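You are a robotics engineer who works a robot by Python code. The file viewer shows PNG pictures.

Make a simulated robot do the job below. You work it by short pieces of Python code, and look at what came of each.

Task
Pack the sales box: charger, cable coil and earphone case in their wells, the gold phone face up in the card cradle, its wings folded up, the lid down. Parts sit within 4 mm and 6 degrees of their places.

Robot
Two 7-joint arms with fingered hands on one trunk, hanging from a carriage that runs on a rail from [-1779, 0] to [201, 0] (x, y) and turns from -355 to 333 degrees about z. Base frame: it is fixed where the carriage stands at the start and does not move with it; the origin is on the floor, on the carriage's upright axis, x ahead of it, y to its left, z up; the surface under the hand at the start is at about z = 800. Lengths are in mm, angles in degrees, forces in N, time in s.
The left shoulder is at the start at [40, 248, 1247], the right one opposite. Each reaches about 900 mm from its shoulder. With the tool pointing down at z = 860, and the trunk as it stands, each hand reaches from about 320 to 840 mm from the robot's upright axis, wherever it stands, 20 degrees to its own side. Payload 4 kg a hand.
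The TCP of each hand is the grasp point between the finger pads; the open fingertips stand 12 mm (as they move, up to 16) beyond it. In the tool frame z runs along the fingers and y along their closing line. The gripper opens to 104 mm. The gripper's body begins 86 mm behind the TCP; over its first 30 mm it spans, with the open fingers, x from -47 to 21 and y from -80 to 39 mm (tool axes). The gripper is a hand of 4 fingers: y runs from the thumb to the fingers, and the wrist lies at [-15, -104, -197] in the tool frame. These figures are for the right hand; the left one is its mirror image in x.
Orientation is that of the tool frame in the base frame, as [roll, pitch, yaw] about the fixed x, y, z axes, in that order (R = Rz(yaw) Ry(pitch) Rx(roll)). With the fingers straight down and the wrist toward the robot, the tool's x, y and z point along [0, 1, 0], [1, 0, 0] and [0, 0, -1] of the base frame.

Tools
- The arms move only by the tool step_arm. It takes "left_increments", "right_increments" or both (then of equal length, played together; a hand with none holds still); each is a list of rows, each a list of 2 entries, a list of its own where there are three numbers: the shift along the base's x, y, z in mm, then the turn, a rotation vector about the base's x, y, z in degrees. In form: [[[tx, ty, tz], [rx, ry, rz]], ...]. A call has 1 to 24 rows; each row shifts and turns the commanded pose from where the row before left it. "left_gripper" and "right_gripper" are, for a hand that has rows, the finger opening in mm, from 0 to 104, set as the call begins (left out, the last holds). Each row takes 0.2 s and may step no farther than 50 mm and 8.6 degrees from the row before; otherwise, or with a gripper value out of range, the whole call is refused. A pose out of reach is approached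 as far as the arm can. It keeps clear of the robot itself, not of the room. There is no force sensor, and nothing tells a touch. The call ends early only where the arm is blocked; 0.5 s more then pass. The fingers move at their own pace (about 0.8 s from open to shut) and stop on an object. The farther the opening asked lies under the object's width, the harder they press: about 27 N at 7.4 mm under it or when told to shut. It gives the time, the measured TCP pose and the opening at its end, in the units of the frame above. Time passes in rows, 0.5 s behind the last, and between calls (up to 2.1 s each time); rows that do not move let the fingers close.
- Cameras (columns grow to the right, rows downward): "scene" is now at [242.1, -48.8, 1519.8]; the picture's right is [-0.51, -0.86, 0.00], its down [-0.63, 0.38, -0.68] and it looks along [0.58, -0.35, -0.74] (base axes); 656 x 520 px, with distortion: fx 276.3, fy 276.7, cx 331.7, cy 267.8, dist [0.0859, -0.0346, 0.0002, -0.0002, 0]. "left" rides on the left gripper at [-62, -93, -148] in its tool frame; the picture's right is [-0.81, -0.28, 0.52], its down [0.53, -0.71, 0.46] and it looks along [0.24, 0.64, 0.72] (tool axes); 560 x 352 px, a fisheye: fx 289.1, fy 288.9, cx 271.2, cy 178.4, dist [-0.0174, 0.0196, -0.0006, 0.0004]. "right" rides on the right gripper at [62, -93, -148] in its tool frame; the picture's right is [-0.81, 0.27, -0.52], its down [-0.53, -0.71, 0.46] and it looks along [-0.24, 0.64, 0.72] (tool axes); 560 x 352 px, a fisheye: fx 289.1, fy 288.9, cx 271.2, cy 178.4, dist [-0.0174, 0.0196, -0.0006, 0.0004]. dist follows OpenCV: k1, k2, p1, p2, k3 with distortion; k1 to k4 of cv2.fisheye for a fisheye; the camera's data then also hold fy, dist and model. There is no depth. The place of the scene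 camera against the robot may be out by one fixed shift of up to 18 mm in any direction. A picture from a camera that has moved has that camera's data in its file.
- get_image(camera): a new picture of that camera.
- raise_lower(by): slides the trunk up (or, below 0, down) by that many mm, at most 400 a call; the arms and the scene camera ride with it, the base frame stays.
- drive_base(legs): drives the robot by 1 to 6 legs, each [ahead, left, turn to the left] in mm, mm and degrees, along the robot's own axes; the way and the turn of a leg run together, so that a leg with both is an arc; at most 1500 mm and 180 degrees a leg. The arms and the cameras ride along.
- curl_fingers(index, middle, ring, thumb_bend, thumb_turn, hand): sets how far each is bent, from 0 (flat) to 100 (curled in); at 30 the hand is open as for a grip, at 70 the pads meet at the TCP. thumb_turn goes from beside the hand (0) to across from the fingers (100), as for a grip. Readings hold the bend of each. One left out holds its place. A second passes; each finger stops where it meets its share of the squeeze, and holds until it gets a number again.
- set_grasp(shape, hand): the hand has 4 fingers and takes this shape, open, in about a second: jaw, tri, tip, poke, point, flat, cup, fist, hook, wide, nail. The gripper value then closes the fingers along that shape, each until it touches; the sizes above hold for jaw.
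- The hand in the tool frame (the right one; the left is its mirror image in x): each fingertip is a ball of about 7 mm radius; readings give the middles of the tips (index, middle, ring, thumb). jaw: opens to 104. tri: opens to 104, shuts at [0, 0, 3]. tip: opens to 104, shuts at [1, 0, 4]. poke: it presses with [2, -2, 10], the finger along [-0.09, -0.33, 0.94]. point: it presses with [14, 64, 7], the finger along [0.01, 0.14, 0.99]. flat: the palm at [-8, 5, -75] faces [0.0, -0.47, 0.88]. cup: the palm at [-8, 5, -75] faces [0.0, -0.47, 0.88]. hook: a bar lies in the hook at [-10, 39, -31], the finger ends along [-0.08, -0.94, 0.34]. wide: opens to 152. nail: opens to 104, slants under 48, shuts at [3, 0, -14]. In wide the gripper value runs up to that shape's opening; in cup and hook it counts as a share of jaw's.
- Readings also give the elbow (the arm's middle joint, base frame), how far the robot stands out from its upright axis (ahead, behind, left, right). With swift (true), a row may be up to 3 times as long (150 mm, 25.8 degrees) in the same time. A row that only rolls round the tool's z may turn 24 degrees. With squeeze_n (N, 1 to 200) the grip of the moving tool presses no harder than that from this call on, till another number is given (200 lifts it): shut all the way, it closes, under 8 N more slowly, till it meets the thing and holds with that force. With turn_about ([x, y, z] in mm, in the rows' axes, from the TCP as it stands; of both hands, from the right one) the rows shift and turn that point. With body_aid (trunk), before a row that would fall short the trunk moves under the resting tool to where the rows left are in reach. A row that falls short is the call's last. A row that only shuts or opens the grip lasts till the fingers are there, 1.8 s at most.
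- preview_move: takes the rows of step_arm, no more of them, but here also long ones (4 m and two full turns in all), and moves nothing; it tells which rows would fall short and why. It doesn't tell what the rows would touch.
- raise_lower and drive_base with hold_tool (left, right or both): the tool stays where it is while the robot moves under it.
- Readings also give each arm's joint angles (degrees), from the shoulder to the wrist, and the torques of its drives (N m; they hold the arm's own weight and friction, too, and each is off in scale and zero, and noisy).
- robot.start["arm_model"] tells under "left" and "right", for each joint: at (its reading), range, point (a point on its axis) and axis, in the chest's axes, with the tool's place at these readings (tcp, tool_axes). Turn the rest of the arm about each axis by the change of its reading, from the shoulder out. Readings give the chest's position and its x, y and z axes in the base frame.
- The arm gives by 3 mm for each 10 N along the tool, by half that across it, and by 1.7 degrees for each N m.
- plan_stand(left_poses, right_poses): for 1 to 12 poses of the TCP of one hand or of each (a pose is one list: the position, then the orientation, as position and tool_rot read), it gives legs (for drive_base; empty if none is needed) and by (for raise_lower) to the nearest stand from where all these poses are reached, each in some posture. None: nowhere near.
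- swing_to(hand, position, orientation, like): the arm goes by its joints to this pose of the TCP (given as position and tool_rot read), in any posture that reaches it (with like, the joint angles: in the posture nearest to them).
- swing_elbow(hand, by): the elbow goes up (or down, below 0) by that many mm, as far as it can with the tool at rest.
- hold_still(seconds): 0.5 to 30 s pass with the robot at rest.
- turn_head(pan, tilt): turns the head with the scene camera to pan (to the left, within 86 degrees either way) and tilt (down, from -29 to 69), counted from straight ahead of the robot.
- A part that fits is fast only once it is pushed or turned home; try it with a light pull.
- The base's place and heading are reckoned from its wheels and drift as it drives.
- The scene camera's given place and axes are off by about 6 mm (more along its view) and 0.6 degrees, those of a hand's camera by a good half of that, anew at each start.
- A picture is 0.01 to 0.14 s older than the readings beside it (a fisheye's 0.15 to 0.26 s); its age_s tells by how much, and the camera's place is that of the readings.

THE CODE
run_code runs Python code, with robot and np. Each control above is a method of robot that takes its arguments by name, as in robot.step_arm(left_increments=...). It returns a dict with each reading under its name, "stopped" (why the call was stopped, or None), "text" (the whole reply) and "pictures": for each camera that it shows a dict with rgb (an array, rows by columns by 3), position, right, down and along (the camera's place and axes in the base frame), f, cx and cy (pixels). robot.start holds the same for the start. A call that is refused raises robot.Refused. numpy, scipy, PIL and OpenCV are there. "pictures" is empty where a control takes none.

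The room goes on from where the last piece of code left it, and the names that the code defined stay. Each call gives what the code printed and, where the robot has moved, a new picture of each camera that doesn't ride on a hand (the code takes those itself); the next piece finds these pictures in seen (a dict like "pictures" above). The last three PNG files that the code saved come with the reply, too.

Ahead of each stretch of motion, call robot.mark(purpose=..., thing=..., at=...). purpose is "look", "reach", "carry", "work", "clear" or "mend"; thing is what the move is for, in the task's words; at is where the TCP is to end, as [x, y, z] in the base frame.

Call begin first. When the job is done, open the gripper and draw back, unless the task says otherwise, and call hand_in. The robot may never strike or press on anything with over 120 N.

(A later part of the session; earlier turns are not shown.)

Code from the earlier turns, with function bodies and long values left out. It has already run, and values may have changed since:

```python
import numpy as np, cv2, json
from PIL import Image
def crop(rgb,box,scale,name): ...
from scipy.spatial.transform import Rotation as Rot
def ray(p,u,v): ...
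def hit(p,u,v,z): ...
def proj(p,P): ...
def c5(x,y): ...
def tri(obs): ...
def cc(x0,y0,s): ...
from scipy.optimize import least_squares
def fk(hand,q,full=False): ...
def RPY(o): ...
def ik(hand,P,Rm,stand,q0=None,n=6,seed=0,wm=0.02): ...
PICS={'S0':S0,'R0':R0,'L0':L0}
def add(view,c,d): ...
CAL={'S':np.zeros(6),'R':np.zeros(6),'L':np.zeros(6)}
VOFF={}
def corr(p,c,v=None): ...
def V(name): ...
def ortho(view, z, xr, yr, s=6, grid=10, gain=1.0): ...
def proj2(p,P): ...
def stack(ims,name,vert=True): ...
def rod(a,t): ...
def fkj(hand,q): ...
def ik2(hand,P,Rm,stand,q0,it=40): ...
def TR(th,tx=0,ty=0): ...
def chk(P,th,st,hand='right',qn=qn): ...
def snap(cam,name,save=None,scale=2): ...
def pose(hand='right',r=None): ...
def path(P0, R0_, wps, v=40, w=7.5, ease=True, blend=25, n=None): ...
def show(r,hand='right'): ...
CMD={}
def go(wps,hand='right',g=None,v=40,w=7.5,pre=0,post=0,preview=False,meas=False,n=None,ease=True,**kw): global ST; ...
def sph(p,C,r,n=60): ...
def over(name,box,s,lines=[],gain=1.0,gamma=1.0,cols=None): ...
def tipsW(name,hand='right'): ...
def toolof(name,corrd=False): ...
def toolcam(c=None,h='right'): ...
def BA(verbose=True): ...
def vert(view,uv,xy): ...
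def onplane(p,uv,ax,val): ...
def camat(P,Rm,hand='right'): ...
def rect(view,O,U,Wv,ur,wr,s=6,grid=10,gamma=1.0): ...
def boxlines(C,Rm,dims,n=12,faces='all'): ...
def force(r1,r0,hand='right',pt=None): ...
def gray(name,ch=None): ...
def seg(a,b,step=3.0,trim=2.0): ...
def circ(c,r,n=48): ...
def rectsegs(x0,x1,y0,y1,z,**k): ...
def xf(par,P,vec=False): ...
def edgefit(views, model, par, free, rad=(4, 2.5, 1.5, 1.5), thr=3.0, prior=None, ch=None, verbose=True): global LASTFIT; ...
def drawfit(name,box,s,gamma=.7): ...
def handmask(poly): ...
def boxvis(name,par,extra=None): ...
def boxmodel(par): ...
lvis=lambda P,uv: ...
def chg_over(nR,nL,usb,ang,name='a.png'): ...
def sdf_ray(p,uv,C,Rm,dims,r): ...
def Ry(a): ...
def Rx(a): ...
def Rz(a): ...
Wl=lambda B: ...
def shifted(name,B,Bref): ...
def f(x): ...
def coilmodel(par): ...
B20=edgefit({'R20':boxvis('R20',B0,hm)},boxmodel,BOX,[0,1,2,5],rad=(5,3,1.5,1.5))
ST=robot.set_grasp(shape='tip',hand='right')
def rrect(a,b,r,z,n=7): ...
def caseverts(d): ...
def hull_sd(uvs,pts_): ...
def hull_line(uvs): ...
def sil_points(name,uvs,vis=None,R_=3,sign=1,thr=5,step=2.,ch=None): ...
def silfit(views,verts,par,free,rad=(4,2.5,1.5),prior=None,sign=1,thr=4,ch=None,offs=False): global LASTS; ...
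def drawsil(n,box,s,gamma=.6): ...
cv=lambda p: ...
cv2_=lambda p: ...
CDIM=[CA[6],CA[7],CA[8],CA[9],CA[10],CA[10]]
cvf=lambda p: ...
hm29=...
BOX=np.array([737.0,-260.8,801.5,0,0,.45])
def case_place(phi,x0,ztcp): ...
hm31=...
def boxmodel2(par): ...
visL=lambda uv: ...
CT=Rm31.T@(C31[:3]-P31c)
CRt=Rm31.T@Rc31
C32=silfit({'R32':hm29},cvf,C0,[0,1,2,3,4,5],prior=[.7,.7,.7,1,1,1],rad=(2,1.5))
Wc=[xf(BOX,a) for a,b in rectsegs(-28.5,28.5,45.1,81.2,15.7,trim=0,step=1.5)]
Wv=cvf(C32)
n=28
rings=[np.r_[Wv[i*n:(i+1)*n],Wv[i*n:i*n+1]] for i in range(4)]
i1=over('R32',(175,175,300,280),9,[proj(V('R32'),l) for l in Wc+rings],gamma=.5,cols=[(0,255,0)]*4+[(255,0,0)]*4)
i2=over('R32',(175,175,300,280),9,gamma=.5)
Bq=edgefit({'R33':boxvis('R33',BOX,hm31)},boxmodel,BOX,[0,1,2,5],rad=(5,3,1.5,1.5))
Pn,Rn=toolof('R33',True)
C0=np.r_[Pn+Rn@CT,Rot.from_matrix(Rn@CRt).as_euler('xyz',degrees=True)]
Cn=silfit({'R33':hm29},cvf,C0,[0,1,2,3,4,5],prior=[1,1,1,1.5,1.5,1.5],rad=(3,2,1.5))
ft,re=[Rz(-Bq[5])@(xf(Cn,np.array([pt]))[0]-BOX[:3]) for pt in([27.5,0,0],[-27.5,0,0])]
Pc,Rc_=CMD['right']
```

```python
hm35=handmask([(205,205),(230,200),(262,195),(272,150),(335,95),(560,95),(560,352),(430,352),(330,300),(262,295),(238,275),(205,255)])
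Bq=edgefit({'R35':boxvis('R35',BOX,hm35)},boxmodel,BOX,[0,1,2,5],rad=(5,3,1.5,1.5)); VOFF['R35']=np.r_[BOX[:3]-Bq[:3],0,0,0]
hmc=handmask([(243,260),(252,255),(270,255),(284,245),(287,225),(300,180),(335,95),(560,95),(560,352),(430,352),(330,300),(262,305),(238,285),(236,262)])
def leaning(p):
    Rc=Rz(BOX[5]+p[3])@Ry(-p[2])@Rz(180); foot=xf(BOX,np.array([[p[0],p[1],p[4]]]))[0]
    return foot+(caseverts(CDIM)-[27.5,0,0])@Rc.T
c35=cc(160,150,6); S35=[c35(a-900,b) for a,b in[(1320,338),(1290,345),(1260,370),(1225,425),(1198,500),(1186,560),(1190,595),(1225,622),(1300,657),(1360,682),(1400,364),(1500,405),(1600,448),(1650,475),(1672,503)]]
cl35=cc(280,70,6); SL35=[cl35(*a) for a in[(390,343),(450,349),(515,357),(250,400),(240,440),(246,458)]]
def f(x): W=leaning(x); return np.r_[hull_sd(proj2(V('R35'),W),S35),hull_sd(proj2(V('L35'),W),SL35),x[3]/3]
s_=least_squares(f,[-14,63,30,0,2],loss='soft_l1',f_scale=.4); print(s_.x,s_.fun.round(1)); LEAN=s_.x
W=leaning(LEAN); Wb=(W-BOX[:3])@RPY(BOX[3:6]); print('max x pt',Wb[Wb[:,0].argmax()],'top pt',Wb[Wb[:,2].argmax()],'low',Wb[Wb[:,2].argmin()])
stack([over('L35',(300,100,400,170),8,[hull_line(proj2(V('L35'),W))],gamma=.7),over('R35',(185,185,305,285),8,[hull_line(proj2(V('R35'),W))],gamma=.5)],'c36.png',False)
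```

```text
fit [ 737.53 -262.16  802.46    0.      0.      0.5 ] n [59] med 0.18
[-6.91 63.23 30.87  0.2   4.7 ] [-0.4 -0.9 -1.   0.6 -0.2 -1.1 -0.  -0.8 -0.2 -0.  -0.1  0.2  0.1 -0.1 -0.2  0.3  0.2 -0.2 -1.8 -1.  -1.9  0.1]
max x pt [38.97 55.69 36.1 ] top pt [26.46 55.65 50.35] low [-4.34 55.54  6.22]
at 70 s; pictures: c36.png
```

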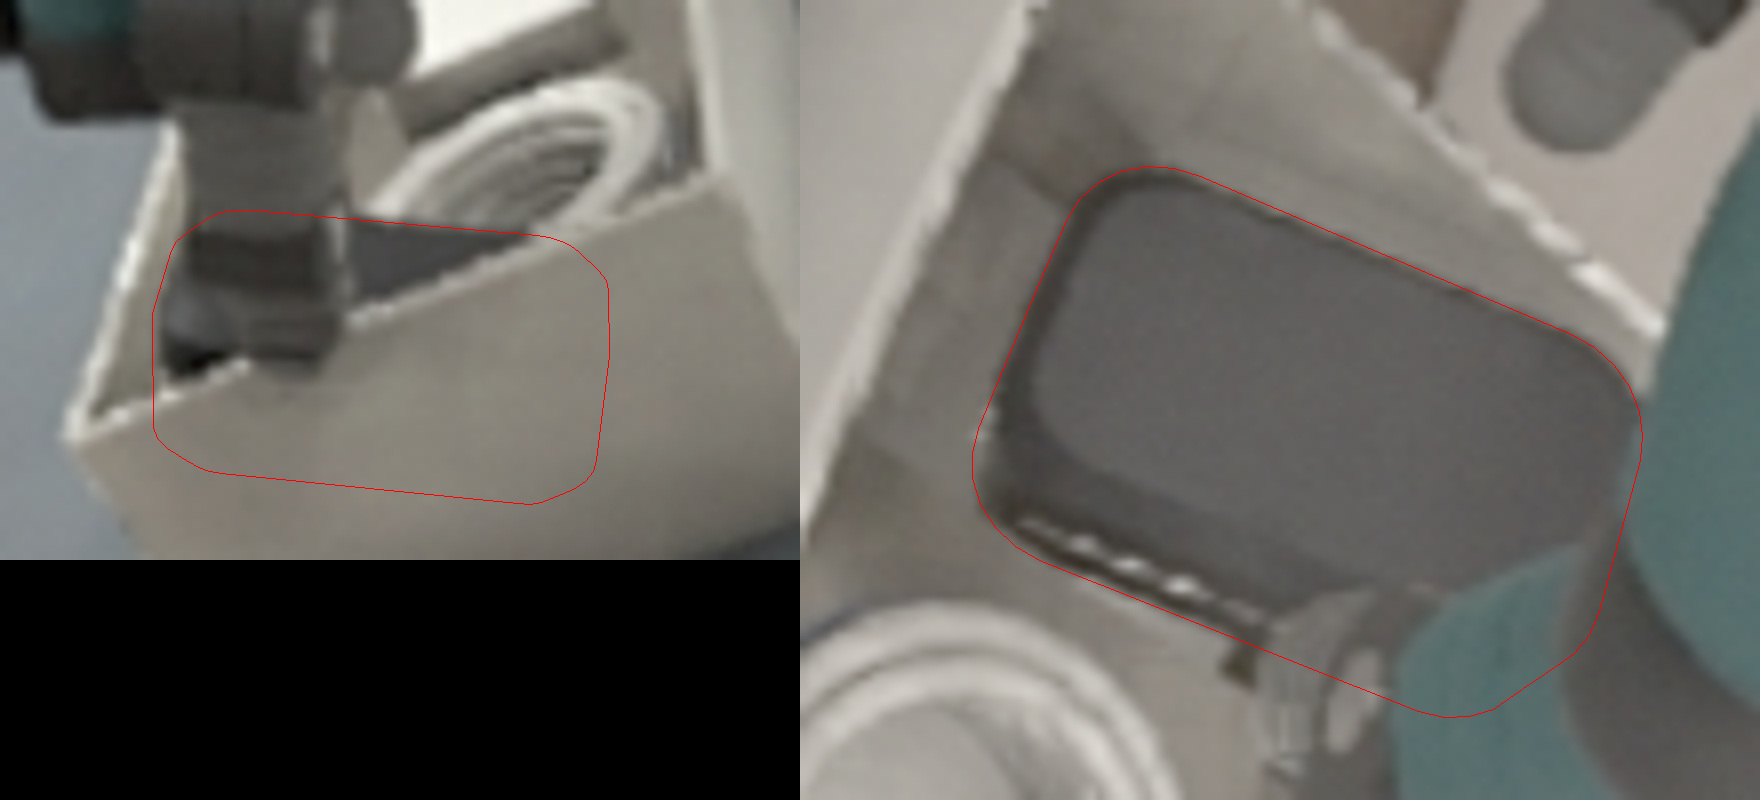

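```python
robot.mark(purpose='work',thing='earphone case',at=[761,-228,847])
RP=Ry(-6)@TR(82); tipI=np.array([0.8,30.4,4.3])
def ballT(x,z,y=63.15): return (xf(BOX,np.array([[x,y,z]]))[0]-RP@tipI,RP)
Pc,Rc_=CMD['right']
r=go([(Pc+[2,-2,12],Rc_),ballT(38,61),ballT(37.3,53.5)],v=12,w=5)
rprev=ST
r=go([ballT(35,50.7),ballT(30.6,47.3),ballT(28.6,41.8)],v=2.5,post=2); print(force(ST,rprev)[0])
R37=snap('right','R37'); L37=snap('left','L37'); VOFF['L37']=VOFF['L31']
stack([over('L37',(280,70,430,200),6,gamma=.8),over('R37',(150,130,330,290),6,gamma=.6)],'c37.png',False)
```

```text
t 71.4 stopped None P [769.8, -227.5, 859.7] R [179.0, 6.0, 171.9] open 47.6 
 tips [[0.6, 29.9, 4.8], [-9.3, -3.4, -47.7], [-25.1, -6.5, -54.9], [-0.1, -30.8, 3.9]] bend [52.0, 93.0, 95.0, 51.0, 100.0] 
 q [-1.7, 73.4, -15.1, 100.0, 101.6, -50.2, -64.4] tq [7.71, 13.01, 8.61, 3.31, 0.36, 0.52, 0.04] elbow [451.4, -501.4, 1145.0] chest [198.6, -0.6, 1247.1]
t 73.6 stopped None P [760.4, -227.8, 848.7] R [179.0, 6.0, 171.9] open 47.6 
 tips [[0.1, 31.5, 3.9], [-9.3, -3.4, -47.7], [-25.1, -6.5, -54.9], [-0.1, -30.8, 3.9]] bend [52.0, 93.0, 95.0, 51.0, 100.0] 
 q [-4.1, 73.5, -15.0, 100.7, 101.4, -48.1, -64.9] tq [6.67, 13.75, 8.96, 3.2, 0.46, 0.46, -0.02] elbow [446.1, -501.7, 1145.9] chest [198.6, -0.6, 1247.1]
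[ 0.4   0.66 -0.39]
at 74 s; pictures: scene, c37.png
```

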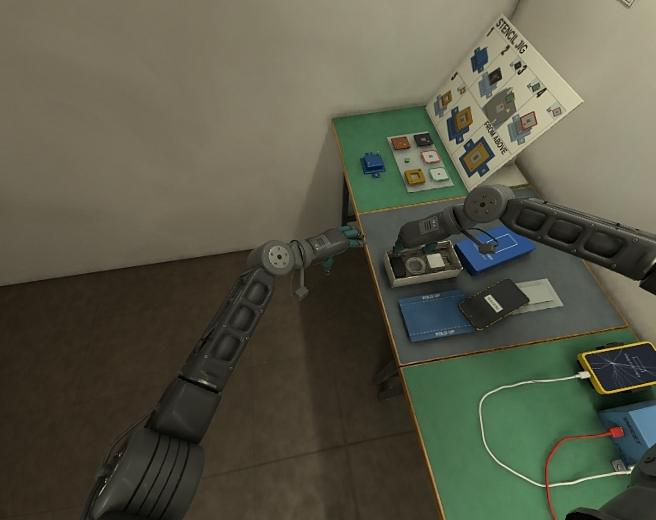

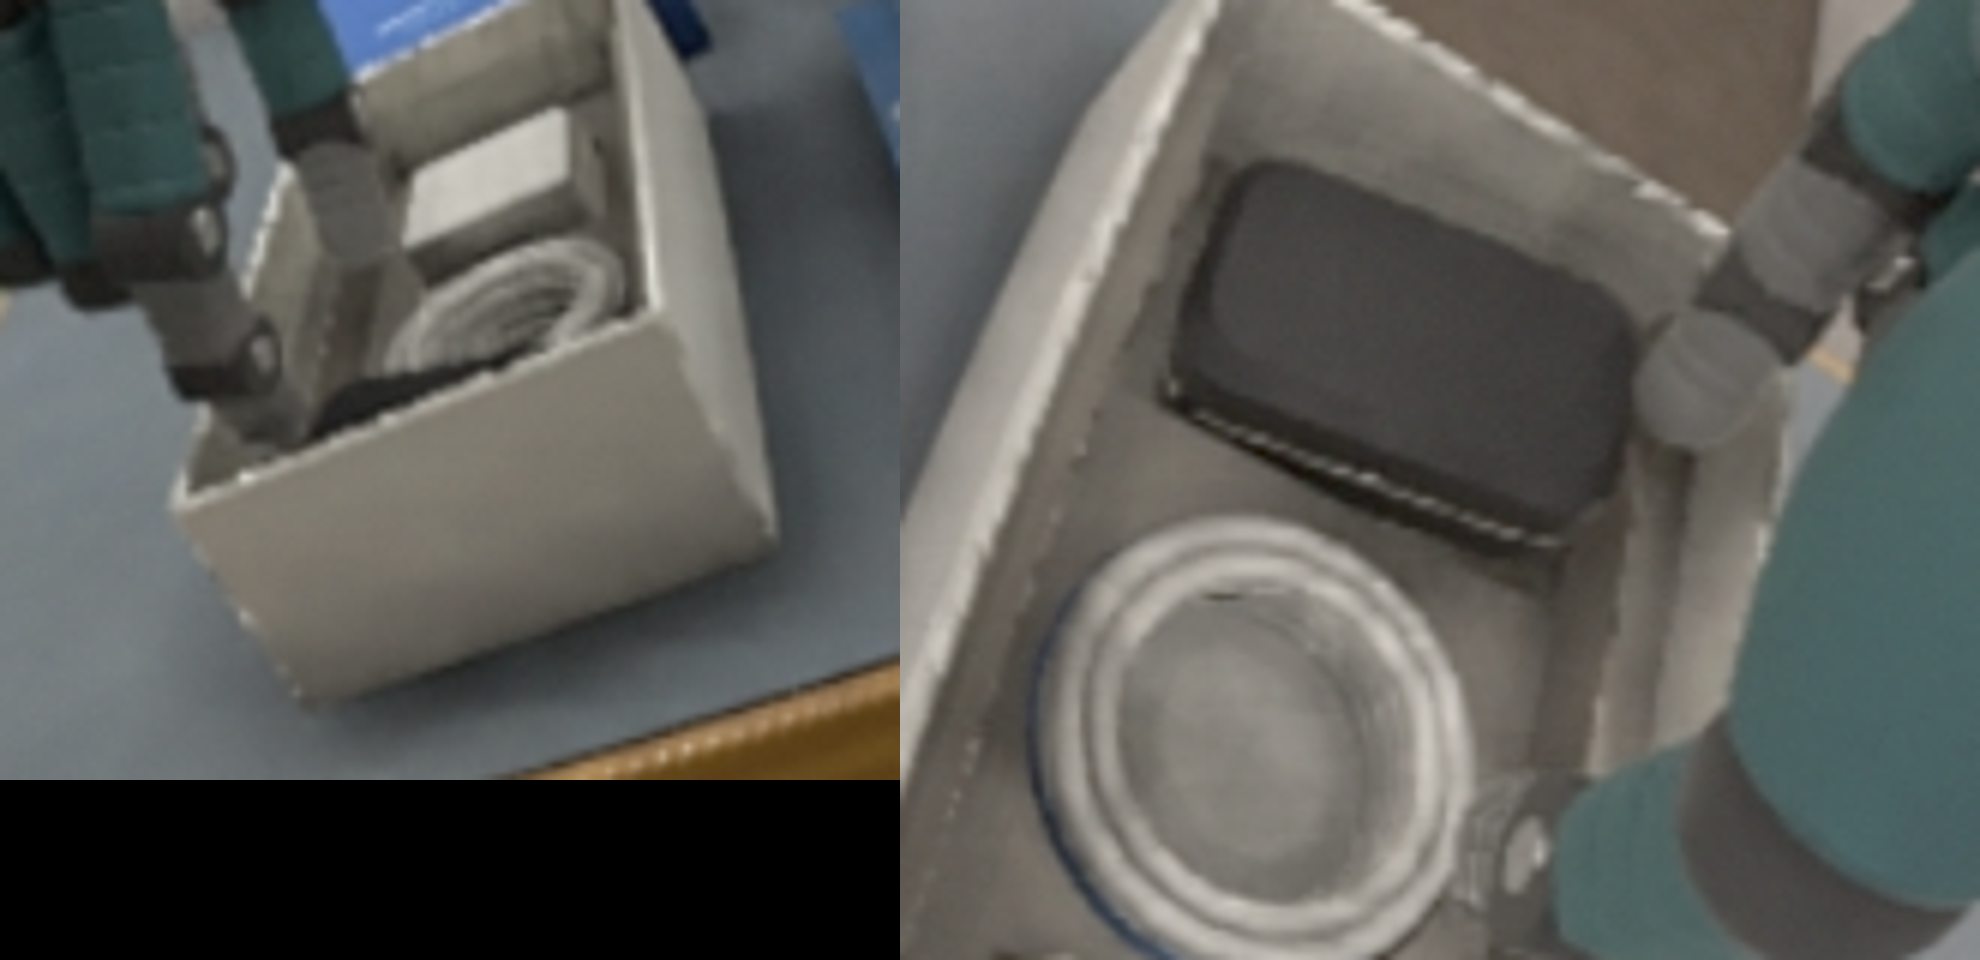

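```python
hm37=handmask([(270,195),(285,160),(300,125),(335,95),(560,95),(560,352),(430,352),(330,300),(262,298),(238,280),(240,258),(285,245),(295,205)])
WELLS=[]
Bq=edgefit({'R37':boxvis('R37',BOX,hm37)},boxmodel,BOX,[0,1,2,5],rad=(5,3,1.5,1.5),prior=[2,2,1,1]); VOFF['R37']=np.r_[BOX[:3]-Bq[:3],0,0,0]
BL=edgefit({'L37':lambda P,uv:(P[:,2]>840)&((P[:,1]>-180)|(P[:,0]<700)|((P[:,1]<-340)&(P[:,0]<740)))},boxmodel,BOX,[0,2,5],rad=(5,3,1.5,1.5))
c37=cc(150,130,6); S37=[c37(a-900,b) for a,b in[(1280,159),(1250,166),(1225,195),(1195,265),(1172,335),(1163,385),(1175,412),(1300,472),(1420,530),(1500,555),(1560,550),(1615,490),(1635,345),(1615,305),(1580,283),(1450,225),(1330,172)]]
cl37=cc(280,70,6); SL37=[cl37(*a) for a in[(345,383),(400,372),(450,364),(500,354),(318,402)]]
def f(x): W=leaning(x); return np.r_[hull_sd(proj2(V('R37'),W),S37),hull_sd(proj2(V('L37'),W),SL37),x[3]/3]
s_=least_squares(f,[-22,63,15,0,3],loss='soft_l1',f_scale=.4); print(s_.x,s_.fun.round(1)); LEAN=s_.x
W=leaning(LEAN); Wb=(W-BOX[:3])@RPY(BOX[3:6]); print('max x pt',Wb[Wb[:,0].argmax()],'top pt',Wb[Wb[:,2].argmax()],'low',Wb[Wb[:,2].argmin()])
Pn,Rn=toolof('R37',True); print('ball',(Pn+Rn@tipI-BOX[:3])@RPY(BOX[3:6]))
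stack([over('L37',(300,100,400,170),8,[hull_line(proj2(V('L37'),W))],gamma=.7),over('R37',(180,145,300,245),8,[hull_line(proj2(V('R37'),W))]+[proj(V('R37'),l) for l in Wc],gamma=.5,cols=[(255,0,0)]+[(0,255,0)]*4)],'c38.png',False)
```

```text
fit [ 736.81 -260.55  802.98    0.      0.      0.42] n [78] med 0.24
fit [ 737.17 -260.8   801.85    0.      0.      0.15] n [97] med 0.19
[-21.96  63.92  13.2   -0.64   4.32] [-0.2  0.1  0.   0.2 -0.5 -1.  -1.4 -2.2 -0.3 -1.1 -0.1 -0.5 -2.1 -1.6 -1.5 -1.  -0.6  0.2  0.2  0.   0.2  0.4 -0.2]
max x pt [31.34 71.02 20.32] top pt [23.58 55.72 37.69] low [-19.16  56.19   5.  ]
ball [28.64 64.71 41.17]
at 74 s; pictures: c38.png
```

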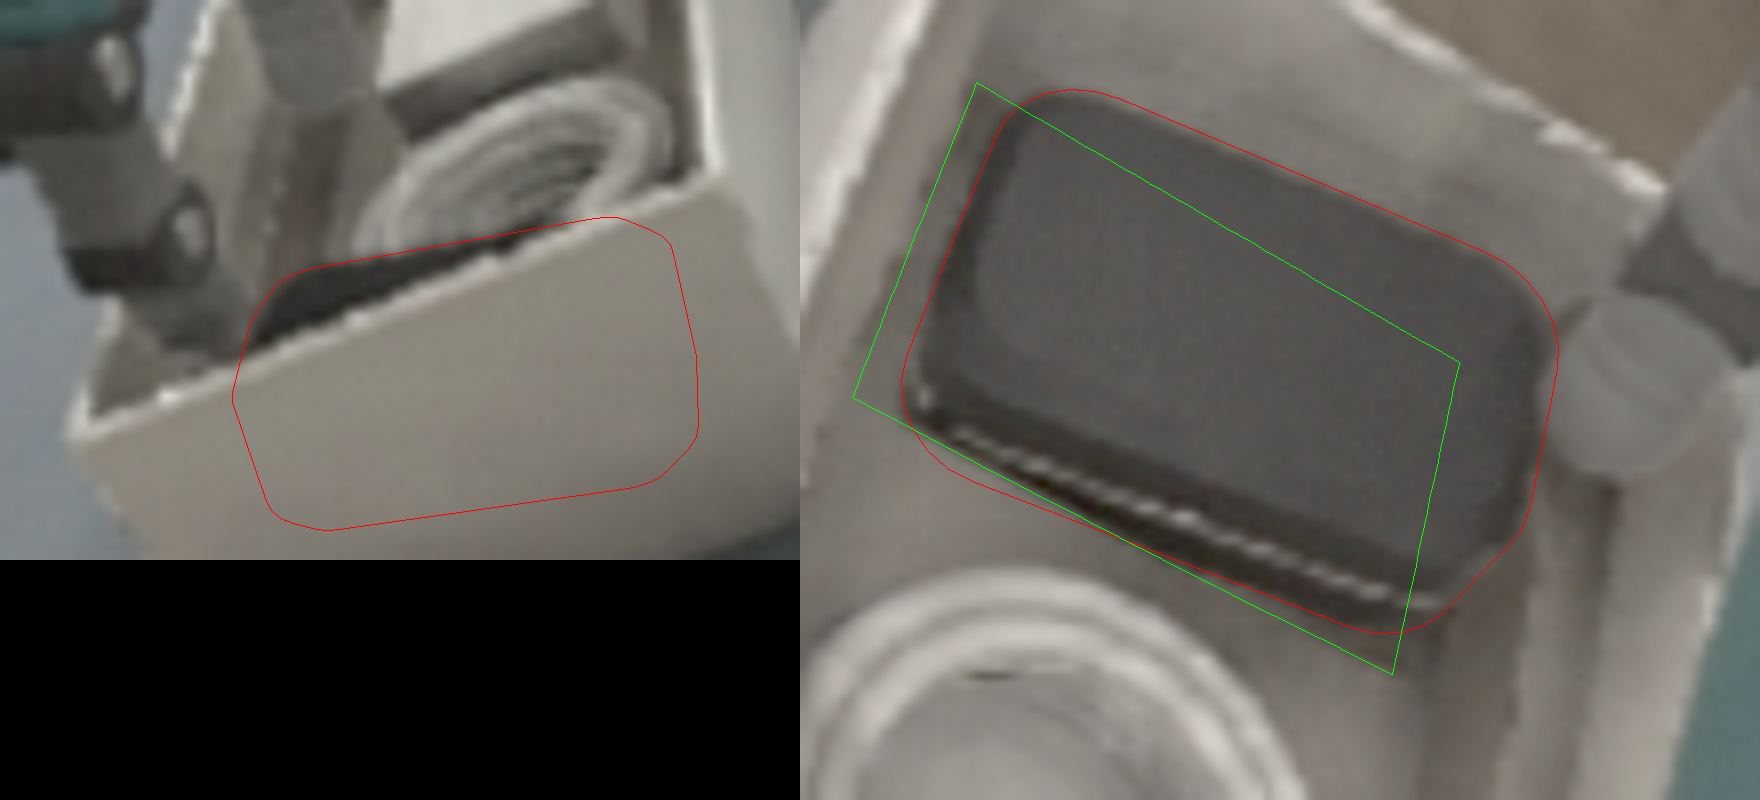

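```python
rprev=ST
r=go([ballT(25.0,40.3,62.3),ballT(25.2,36.5,62.3)],v=2,post=2); print(force(ST,rprev)[0])
R38=snap('right','R38'); L38=snap('left','L38'); VOFF['L38']=VOFF['L31']
BL=edgefit({'L38':lambda P,uv:(P[:,2]>840)&((P[:,1]>-180)|(P[:,0]<700)|((P[:,1]<-340)&(P[:,0]<740)))},boxmodel,BOX,[0,2,4,5],rad=(5,3,1.5,1.5))
stack([over('L38',(280,70,430,200),6,gamma=.8),over('R38',(150,130,330,290),6,gamma=.6)],'c39.png',False)
```

```text
t 75.2 stopped None P [758.3, -226.9, 841.3] R [179.0, 6.0, 171.9] open 47.4 
 tips [[-0.2, 29.9, 3.9], [-9.3, -3.4, -47.7], [-25.1, -6.5, -54.9], [-0.1, -30.8, 3.9]] bend [52.0, 93.0, 95.0, 51.0, 100.0] 
 q [-5.0, 73.3, -15.0, 100.6, 101.5, -47.4, -65.6] tq [7.28, 13.42, 8.81, 3.02, 0.4, 0.44, 0.02] elbow [447.1, -500.4, 1146.7] chest [198.6, -0.5, 1247.1]
[-0.05  0.1  -0.02]
fit [ 736.72 -260.8   801.8     0.      0.39    0.13] n [97] med 0.1
at 75 s; pictures: scene, c39.png
```

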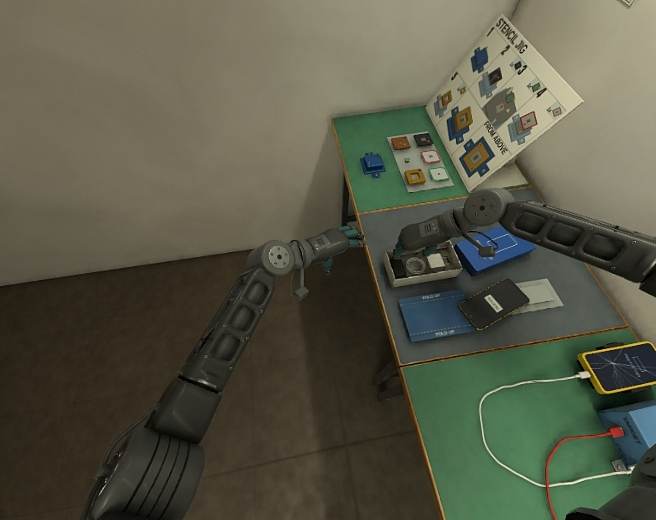

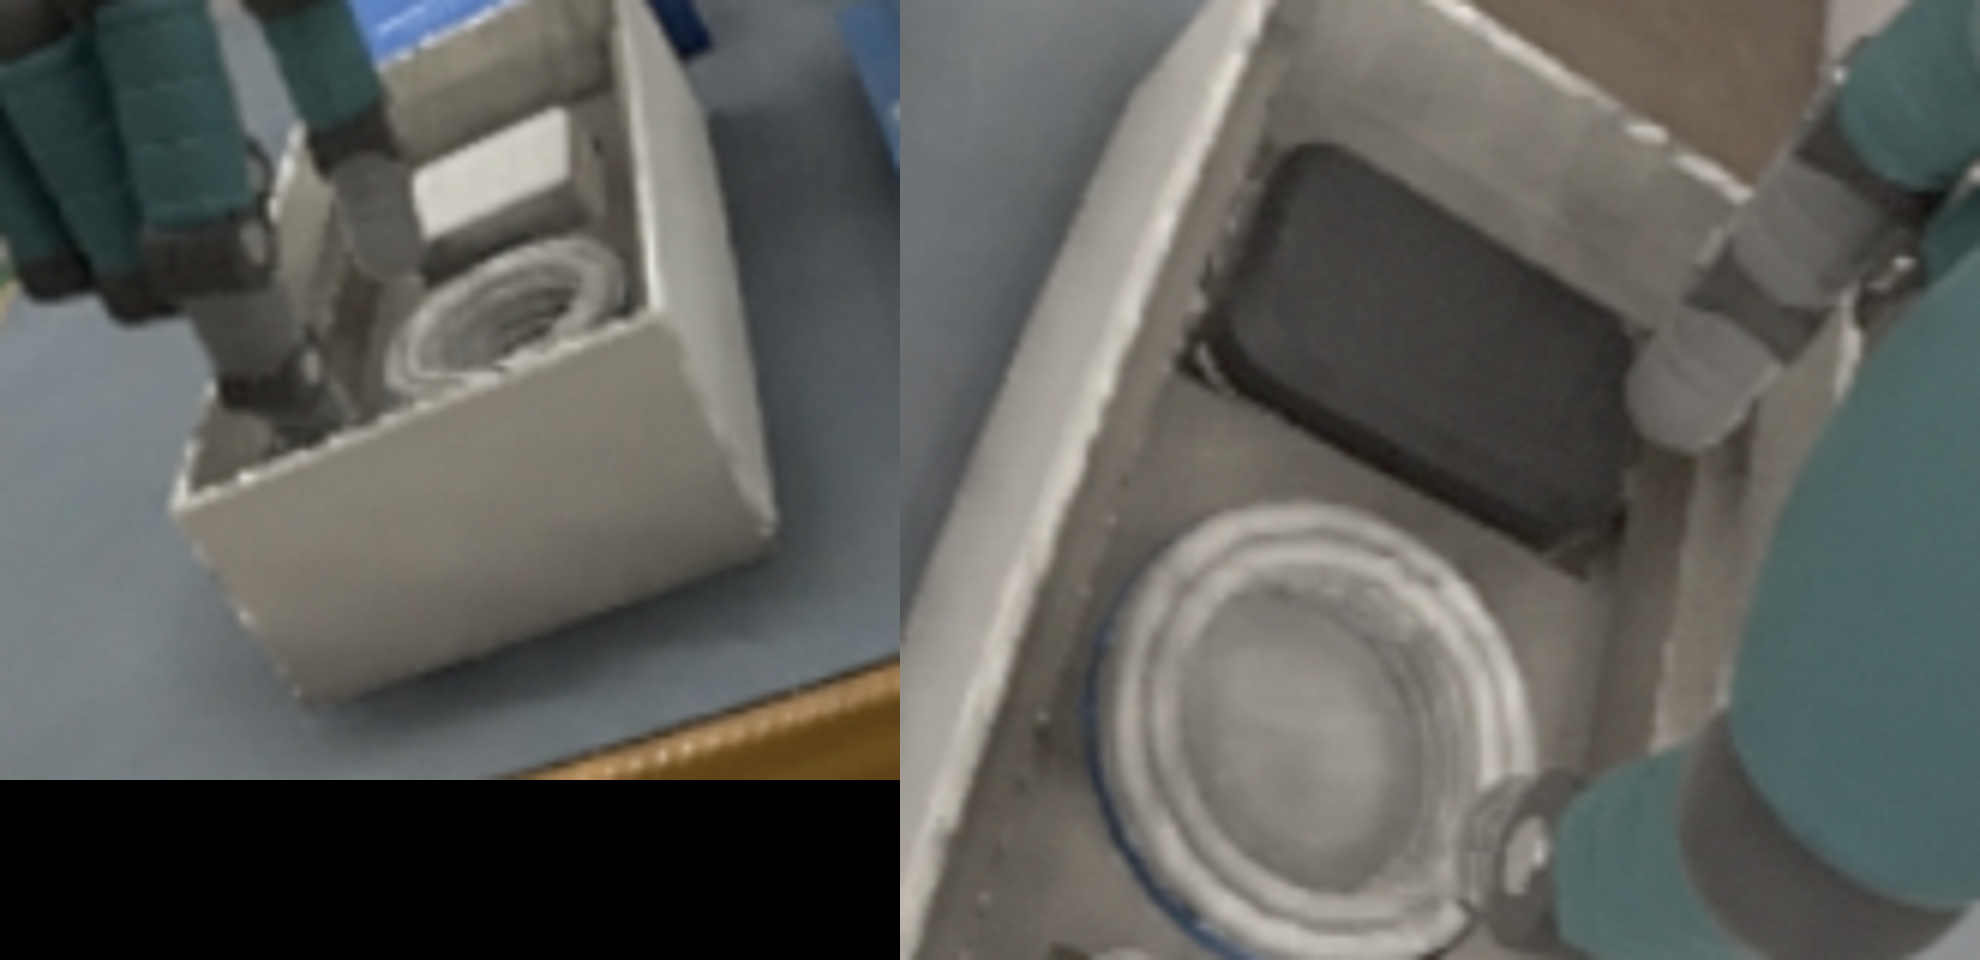

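```python
Bq=edgefit({'R38':boxvis('R38',BOX,hm37)},boxmodel,BOX,[0,1,2,5],rad=(5,3,1.5,1.5),prior=[2,2,1,1]); VOFF['R38']=np.r_[BOX[:3]-Bq[:3],0,0,0]
W=leaning([-27.5,63.15,0,0,3]); n=28; rings=[np.r_[W[i*n:(i+1)*n],W[i*n:i*n+1]] for i in (2,3)]
over('R38',(185,140,295,235),8,[proj(V('R38'),l) for l in rings],gamma=.5).save('e1.png')
VOFF['R20']=np.r_[np.array([737.3,-260.7,801.5])-B20[:3],0,0,0]
stack([ortho('R16',814,(535,665),(-360,-165),s=5,gain=1.3),ortho('R20',814,(535,665),(-360,-165),s=5,gain=1.3)],'e2.png')
stack([ortho('R1',822,(535,680),(-590,-295),s=4,gain=1.3),ortho('S2',822,(535,680),(-590,-295),s=4,gain=1.5)],'e3.png')
```

```text
fit [ 737.91 -260.    802.56    0.      0.      0.47] n [74] med 0.21
at 75 s; pictures: e1.png, e2.png, e3.png
```

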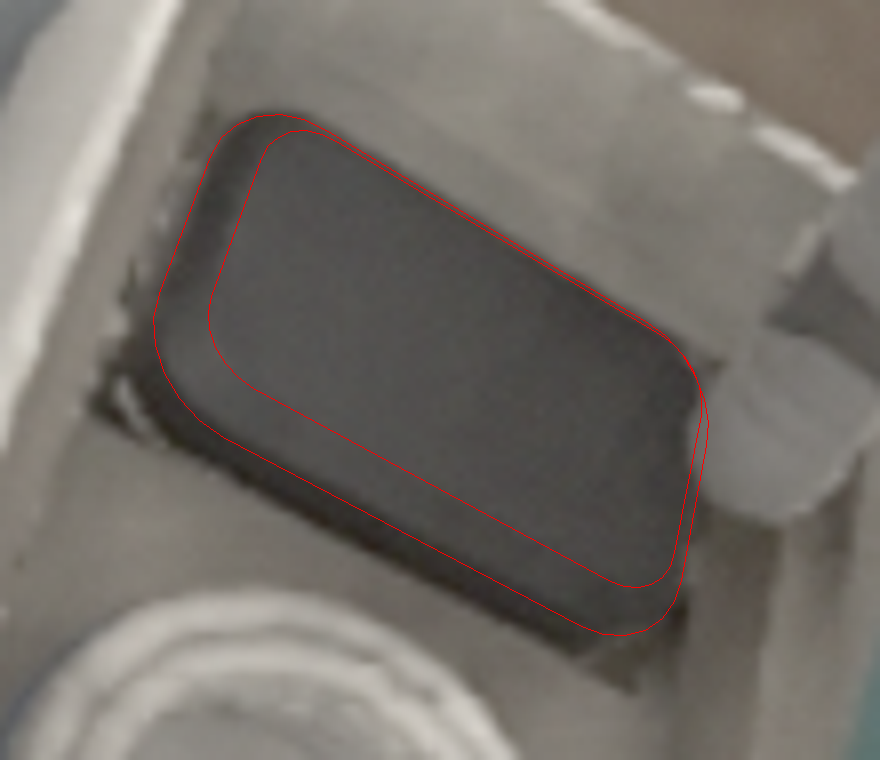

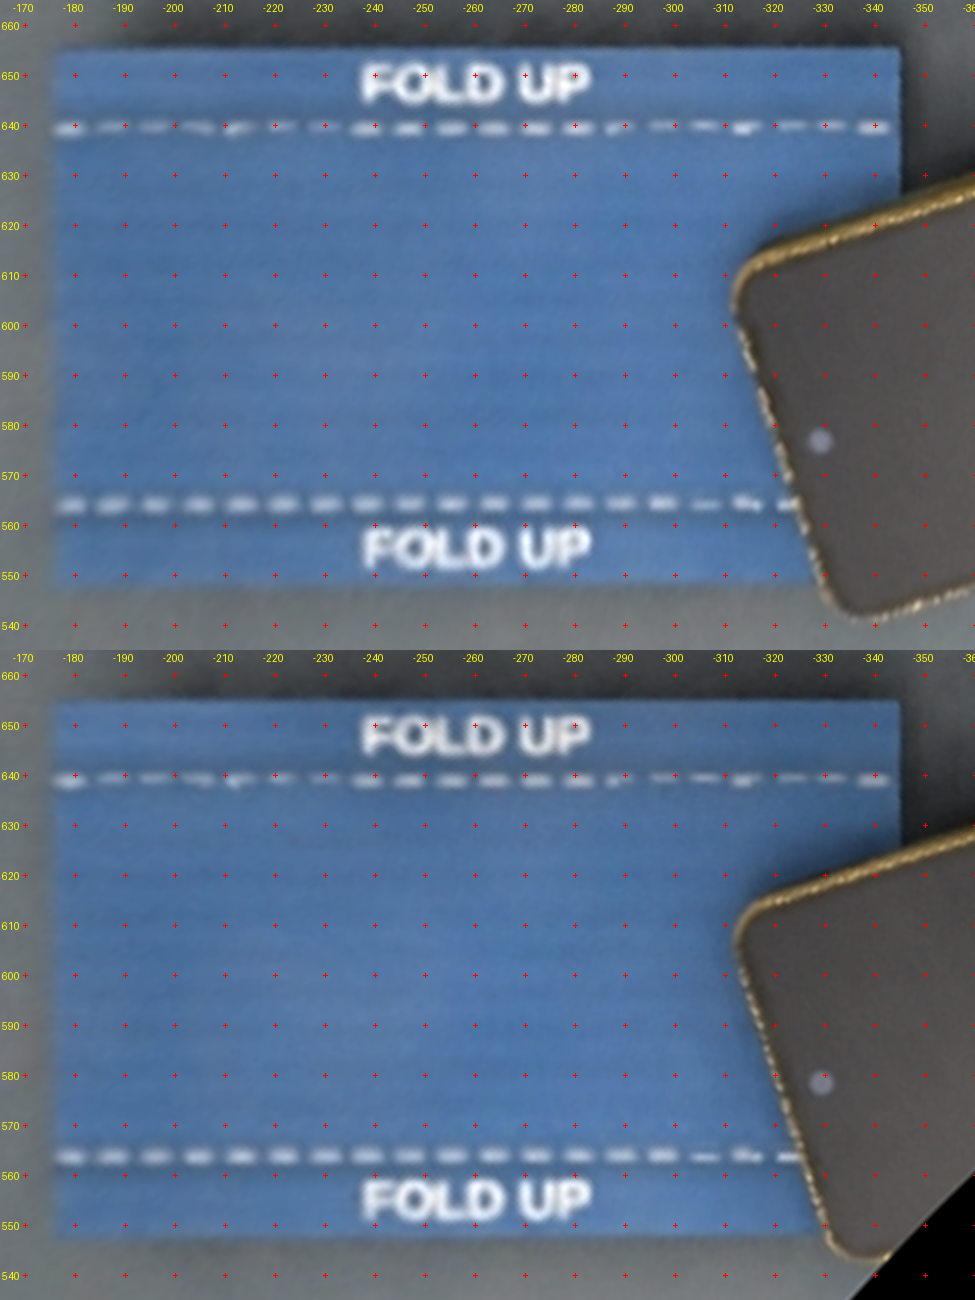

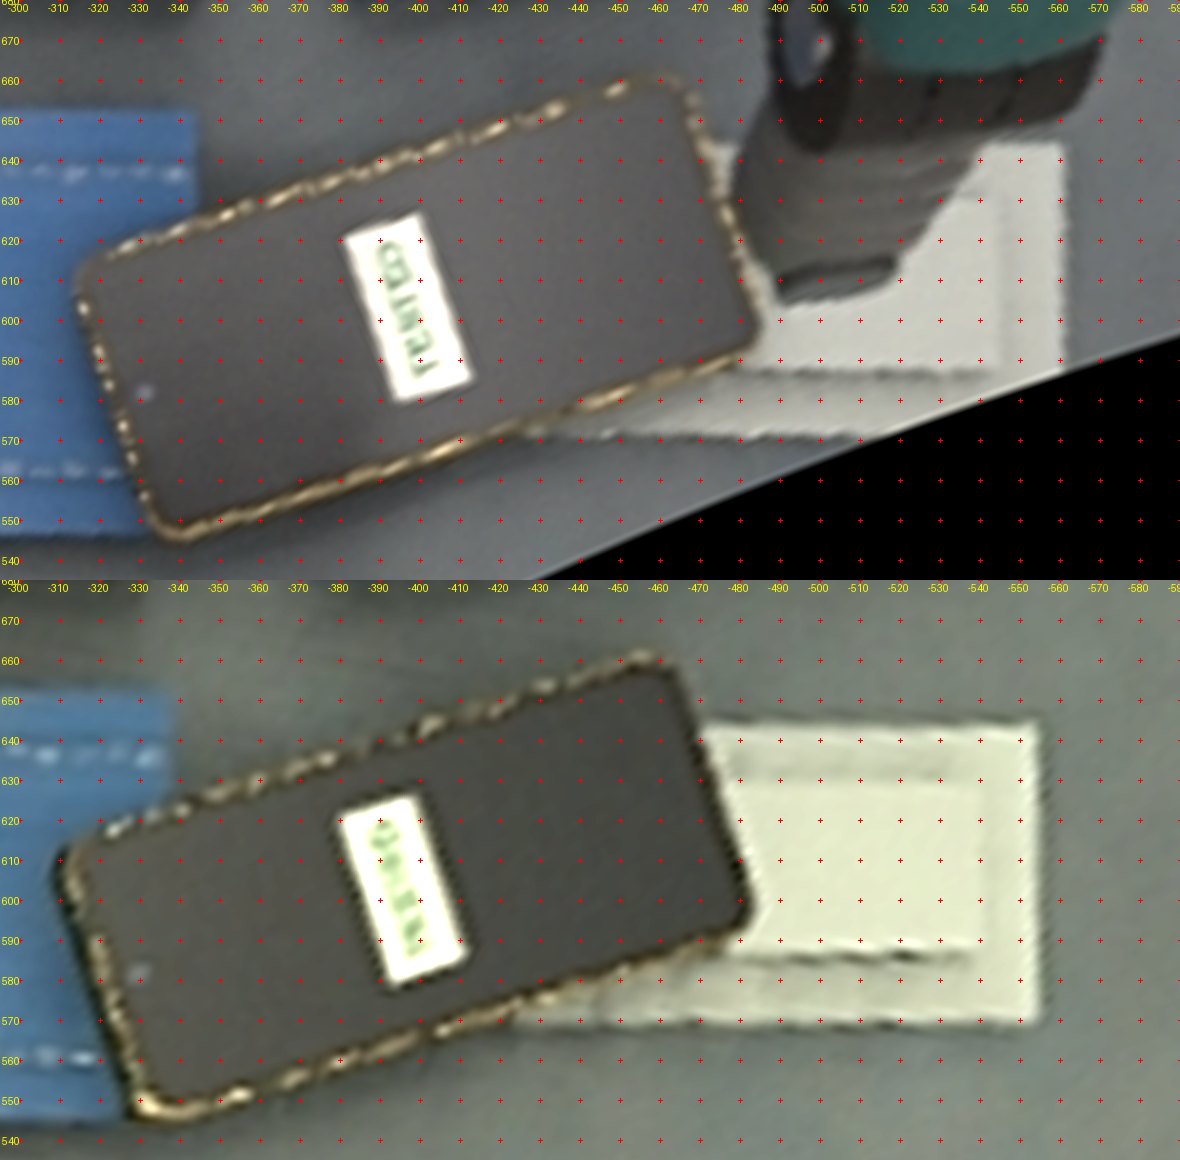

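```python
Ls=[n for n in PICS if n[0]=='L' and int(n[1:])>=9]; print(Ls)
avg=np.mean([PICS[n]['rgb'].astype(float) for n in Ls],0)
PICS['L99']=dict(PICS['L9'],rgb=avg.round().astype(np.uint8)); VOFF['L99']=VOFF['L9']
im=(255*np.clip(avg/130,0,1)**.7).astype(np.uint8)
Image.fromarray(im).crop((410,80,560,160)).resize((1500,800),Image.BICUBIC).save('f1.png')
Image.fromarray(im).crop((395,15,500,85)).resize((1260,840),Image.BICUBIC).save('f2.png')
rect(dict(V('L99'),rgb=im),[0,0,801.5],[1,0,0],[0,1,0],(680,520),(-230,-150),s=8).save('f3.png')
```

```text
['L9', 'L10', 'L11', 'L12', 'L13', 'L14', 'L15', 'L16', 'L17', 'L18', 'L19', 'L20', 'L21', 'L24', 'L25', 'L26', 'L27', 'L30', 'L31', 'L32', 'L34', 'L35', 'L37', 'L38']
at 75 s; pictures: f1.png, f2.png, f3.png
```

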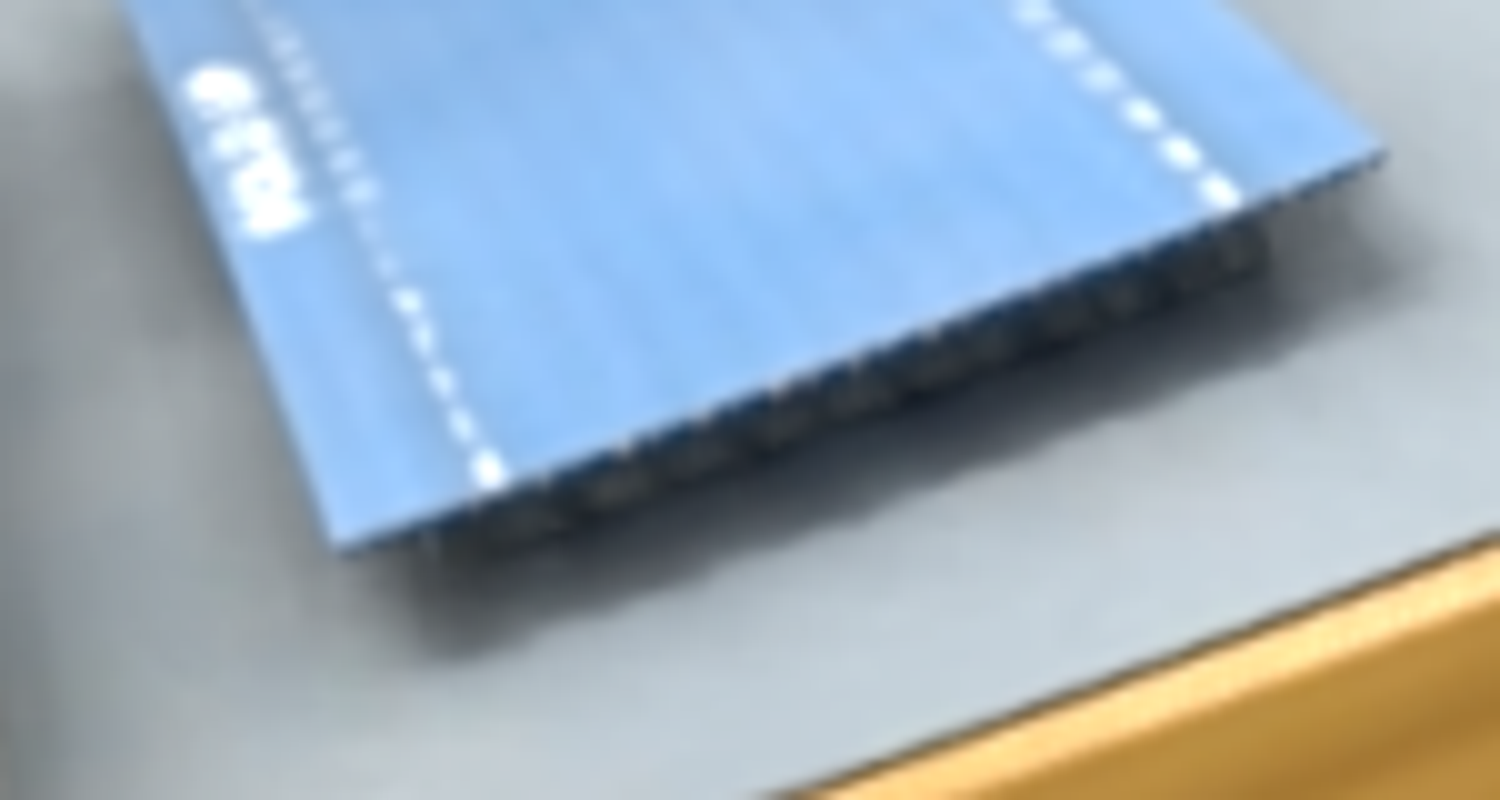

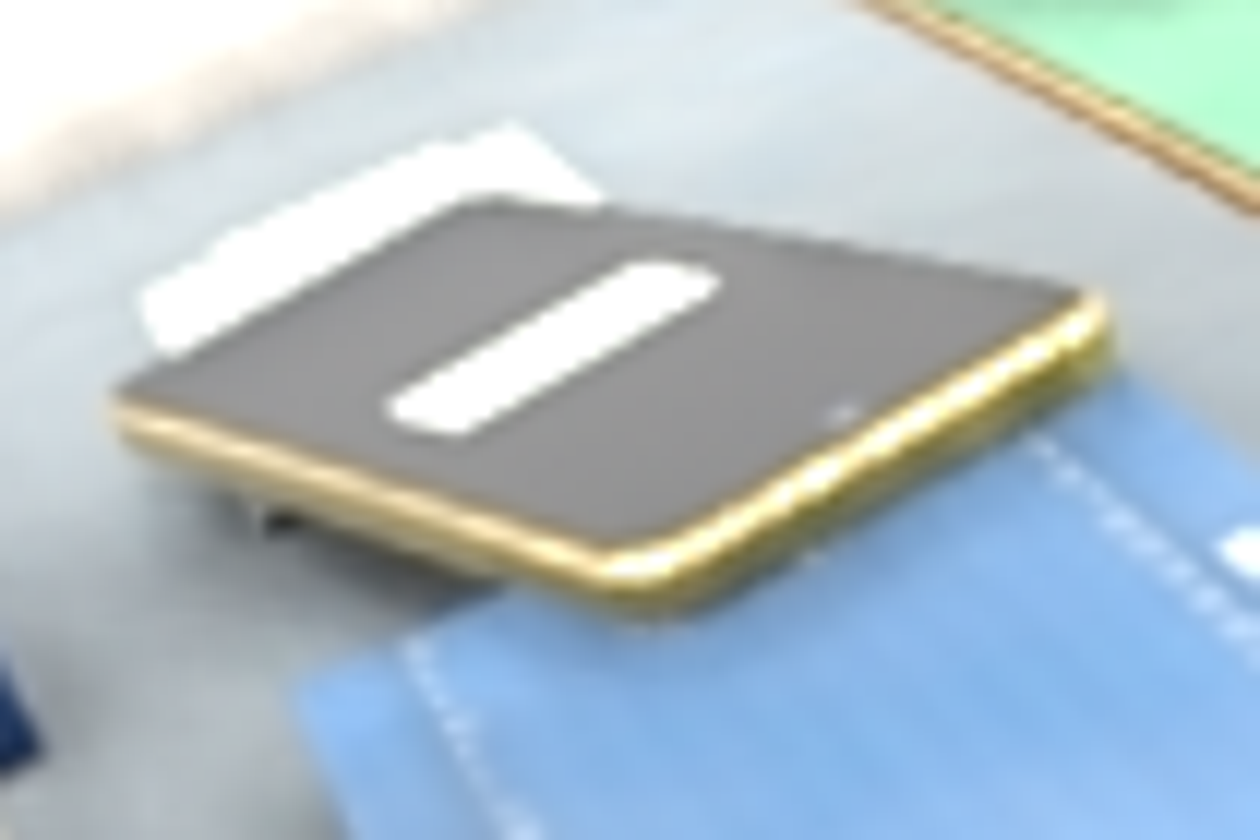

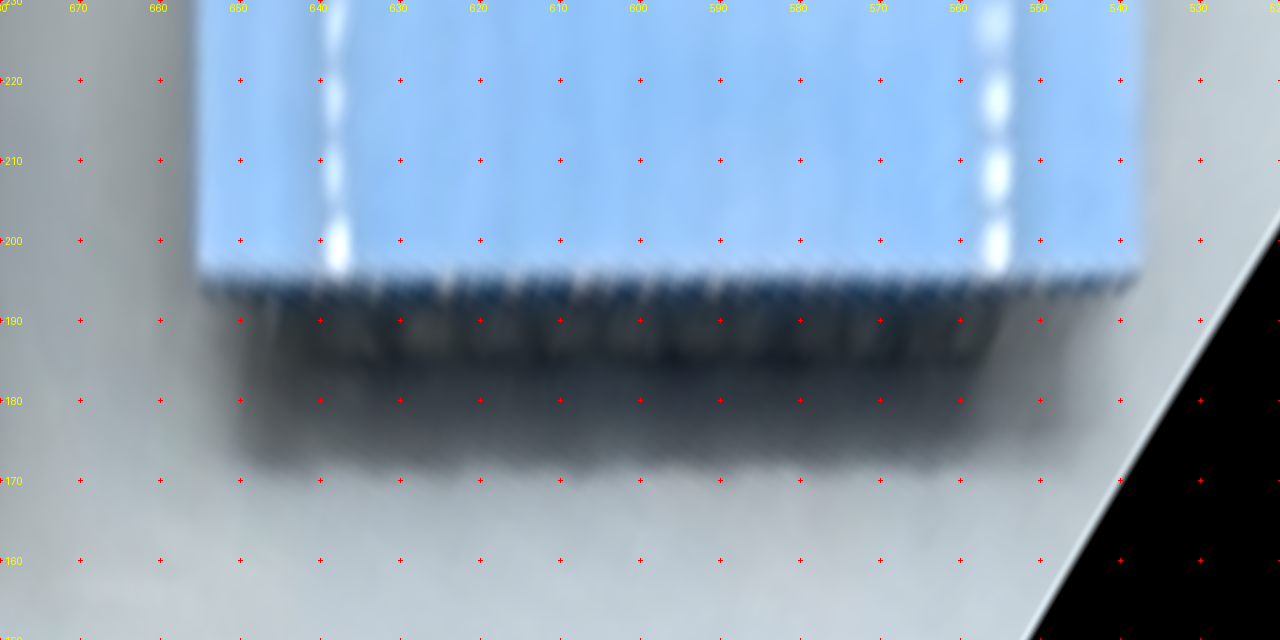

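```python
tc=toolcam()
print('R2 thumb IP',onplane(tc,(245.3,294.3),0,10.4),'idx DIP',onplane(tc,cc(255,130,7)(198,158),0,17.5))
qn=np.array(ST['right_joint angles'])
for st in[(198,20,1247),(198,20,1320),(198,8,1247),(198,0,1247)]:
    q=qn; out=[]
    for P,th in[((680,-330,900),50),((603,-398,860),17.5),((603,-398,820),17.5),((601,-300,835),5),((601,-260,815),0),((601,-260,832),0),((612,-260,868),0),((737,-260,868),0),((755,-468,830),12)]:
        e,m,q,el=ik2('right',P,TR(th),st,q,it=40); out.append((round(e),round(m),round(q[3])))
    e,m,ql,el=ik2('left',*CMD['left'],st,ST['left_joint angles'],it=60)
    print(st,out,'left',round(e),round(m),ql.round())
rr=go([((750,-235,880),TR(78)),((603,-398,865),TR(17.5)),((603,-398,821),TR(17.5)),((603,-398,835),TR(17.5)),((601,-260,835),TR(0)),((601,-260,815),TR(0)),((612,-260,868),TR(0))],preview=True,v=48,w=8.4,ease=False)
```

```text
R2 thumb IP [ 10.4  -54.93 -21.19] idx DIP [ 17.5   45.63 -18.08]
(198, 20, 1247) [(0, 24, 120), (0, 15, 129), (0, 20, 124), (0, 4, 139), (58, 0, 139), (59, 0, 141), (49, 0, 144), (33, 0, 126), (0, 41, 98)] left 0 16 [ 50.  -7. -65.  52.  92. -40. -60.]
(198, 20, 1320) [(0, 31, 113), (0, 24, 120), (0, 30, 114), (0, 2, 128), (25, 0, 127), (34, 0, 130), (66, 0, 135), (192, 0, 121), (0, 54, 88)] left 0 8 [ 47. -15. -60.  32.  98. -41. -82.]
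(198, 8, 1247) [(0, 30, 114), (0, 18, 126), (0, 23, 121), (16, 0, 134), (82, 0, 134), (85, 0, 136), (74, 0, 139), (47, 0, 118), (0, 13, 92)] left 0 33 [ 44.  10. -59.  70.  81. -38. -47.]
(198, 0, 1247) [(0, 36, 108), (0, 22, 122), (0, 27, 117), (0, 15, 129), (0, 16, 128), (0, 13, 131), (0, 11, 133), (0, 33, 111), (0, 58, 86)] left 0 43 [ 39.  20. -55.  80.  76. -36. -39.]
14 right hand would fall short: row 14 (row 14: joint 4 at its end (1 is at the shoulder); short by 7.0 mm and 0.0 degrees; the last pose is in reach with the trunk moved by 50.0 mm; with body_aid the robot looks for a place from which the rows are in reach)
right fingertips at the last pose, as now bent (base frame): [[641.0, -259.0, 864.0], [607.0, -268.0, 916.0], [604.0, -284.0, 923.0], [580.0, -259.0, 865.0]]
at 75 s; pictures: scene
```

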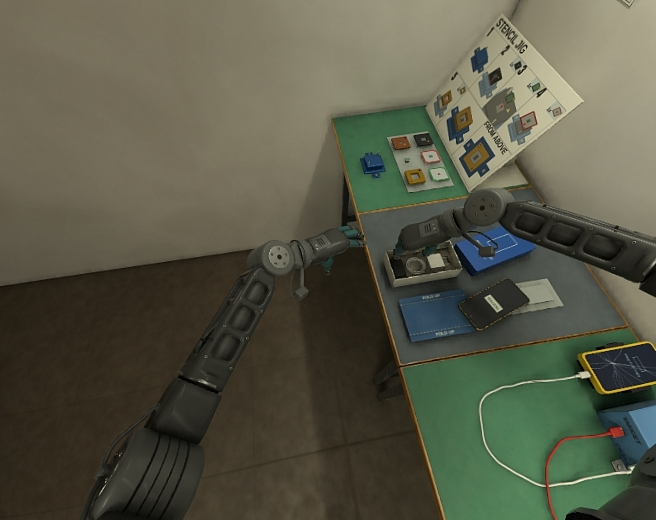

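```python
import inspect
snap('scene','S39','s39.png',2); snap('left','L39','l39.png',2); VOFF['L39']=VOFF['L9']
snap('right','R39','r39.png',2)
print(sorted(PICS.keys()))
print(CAL, VOFF.keys())
```

```text
['L0', 'L1', 'L10', 'L11', 'L12', 'L13', 'L14', 'L15', 'L16', 'L17', 'L18', 'L19', 'L2', 'L20', 'L21', 'L24', 'L25', 'L26', 'L27', 'L30', 'L31', 'L32', 'L34', 'L35', 'L37', 'L38', 'L39', 'L9', 'L99', 'R0', 'R1', 'R10', 'R11', 'R12', 'R13', 'R14', 'R15', 'R16', 'R17', 'R18', 'R19', 'R2', 'R20', 'R21', 'R22', 'R23', 'R24', 'R25', 'R26', 'R27', 'R28', 'R29', 'R3', 'R30', 'R31', 'R32', 'R33', 'R34', 'R35', 'R37', 'R38', 'R39', 'R4', 'R5', 'R6', 'R7', 'R8', 'R9', 'S0', 'S1', 'S2', 'S3', 'S39', 'S4', 'S5']
{'S': array([ 2.88, -1.01, 20.62, -0.59,  0.03,  0.21]), 'R': array([-1.4 ,  2.38, -1.23, -0.06,  0.09, -0.32]), 'L': array([ 1.01, -1.23, -5.21,  0.46,  0.28, -0.3 ])} dict_keys(['L0', 'L1', 'R0', 'R1', 'S0', 'S1', 'R2', 'R3', 'R5', 'R6', 'L9', 'R9', 'L10', 'L11', 'L12', 'L13', 'L14', 'L15', 'R15', 'L16', 'R16', 'L17', 'L18', 'L19', 'L20', 'L21', 'L24', 'L25', 'L26', 'L27', 'L30', 'L31', 'R31', 'L32', 'R32', 'R33', 'L34', 'L35', 'R35', 'L37', 'R37', 'L38', 'R38', 'R20', 'L99', 'L39'])
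at 75 s; pictures: s39.png, l39.png, r39.png
```

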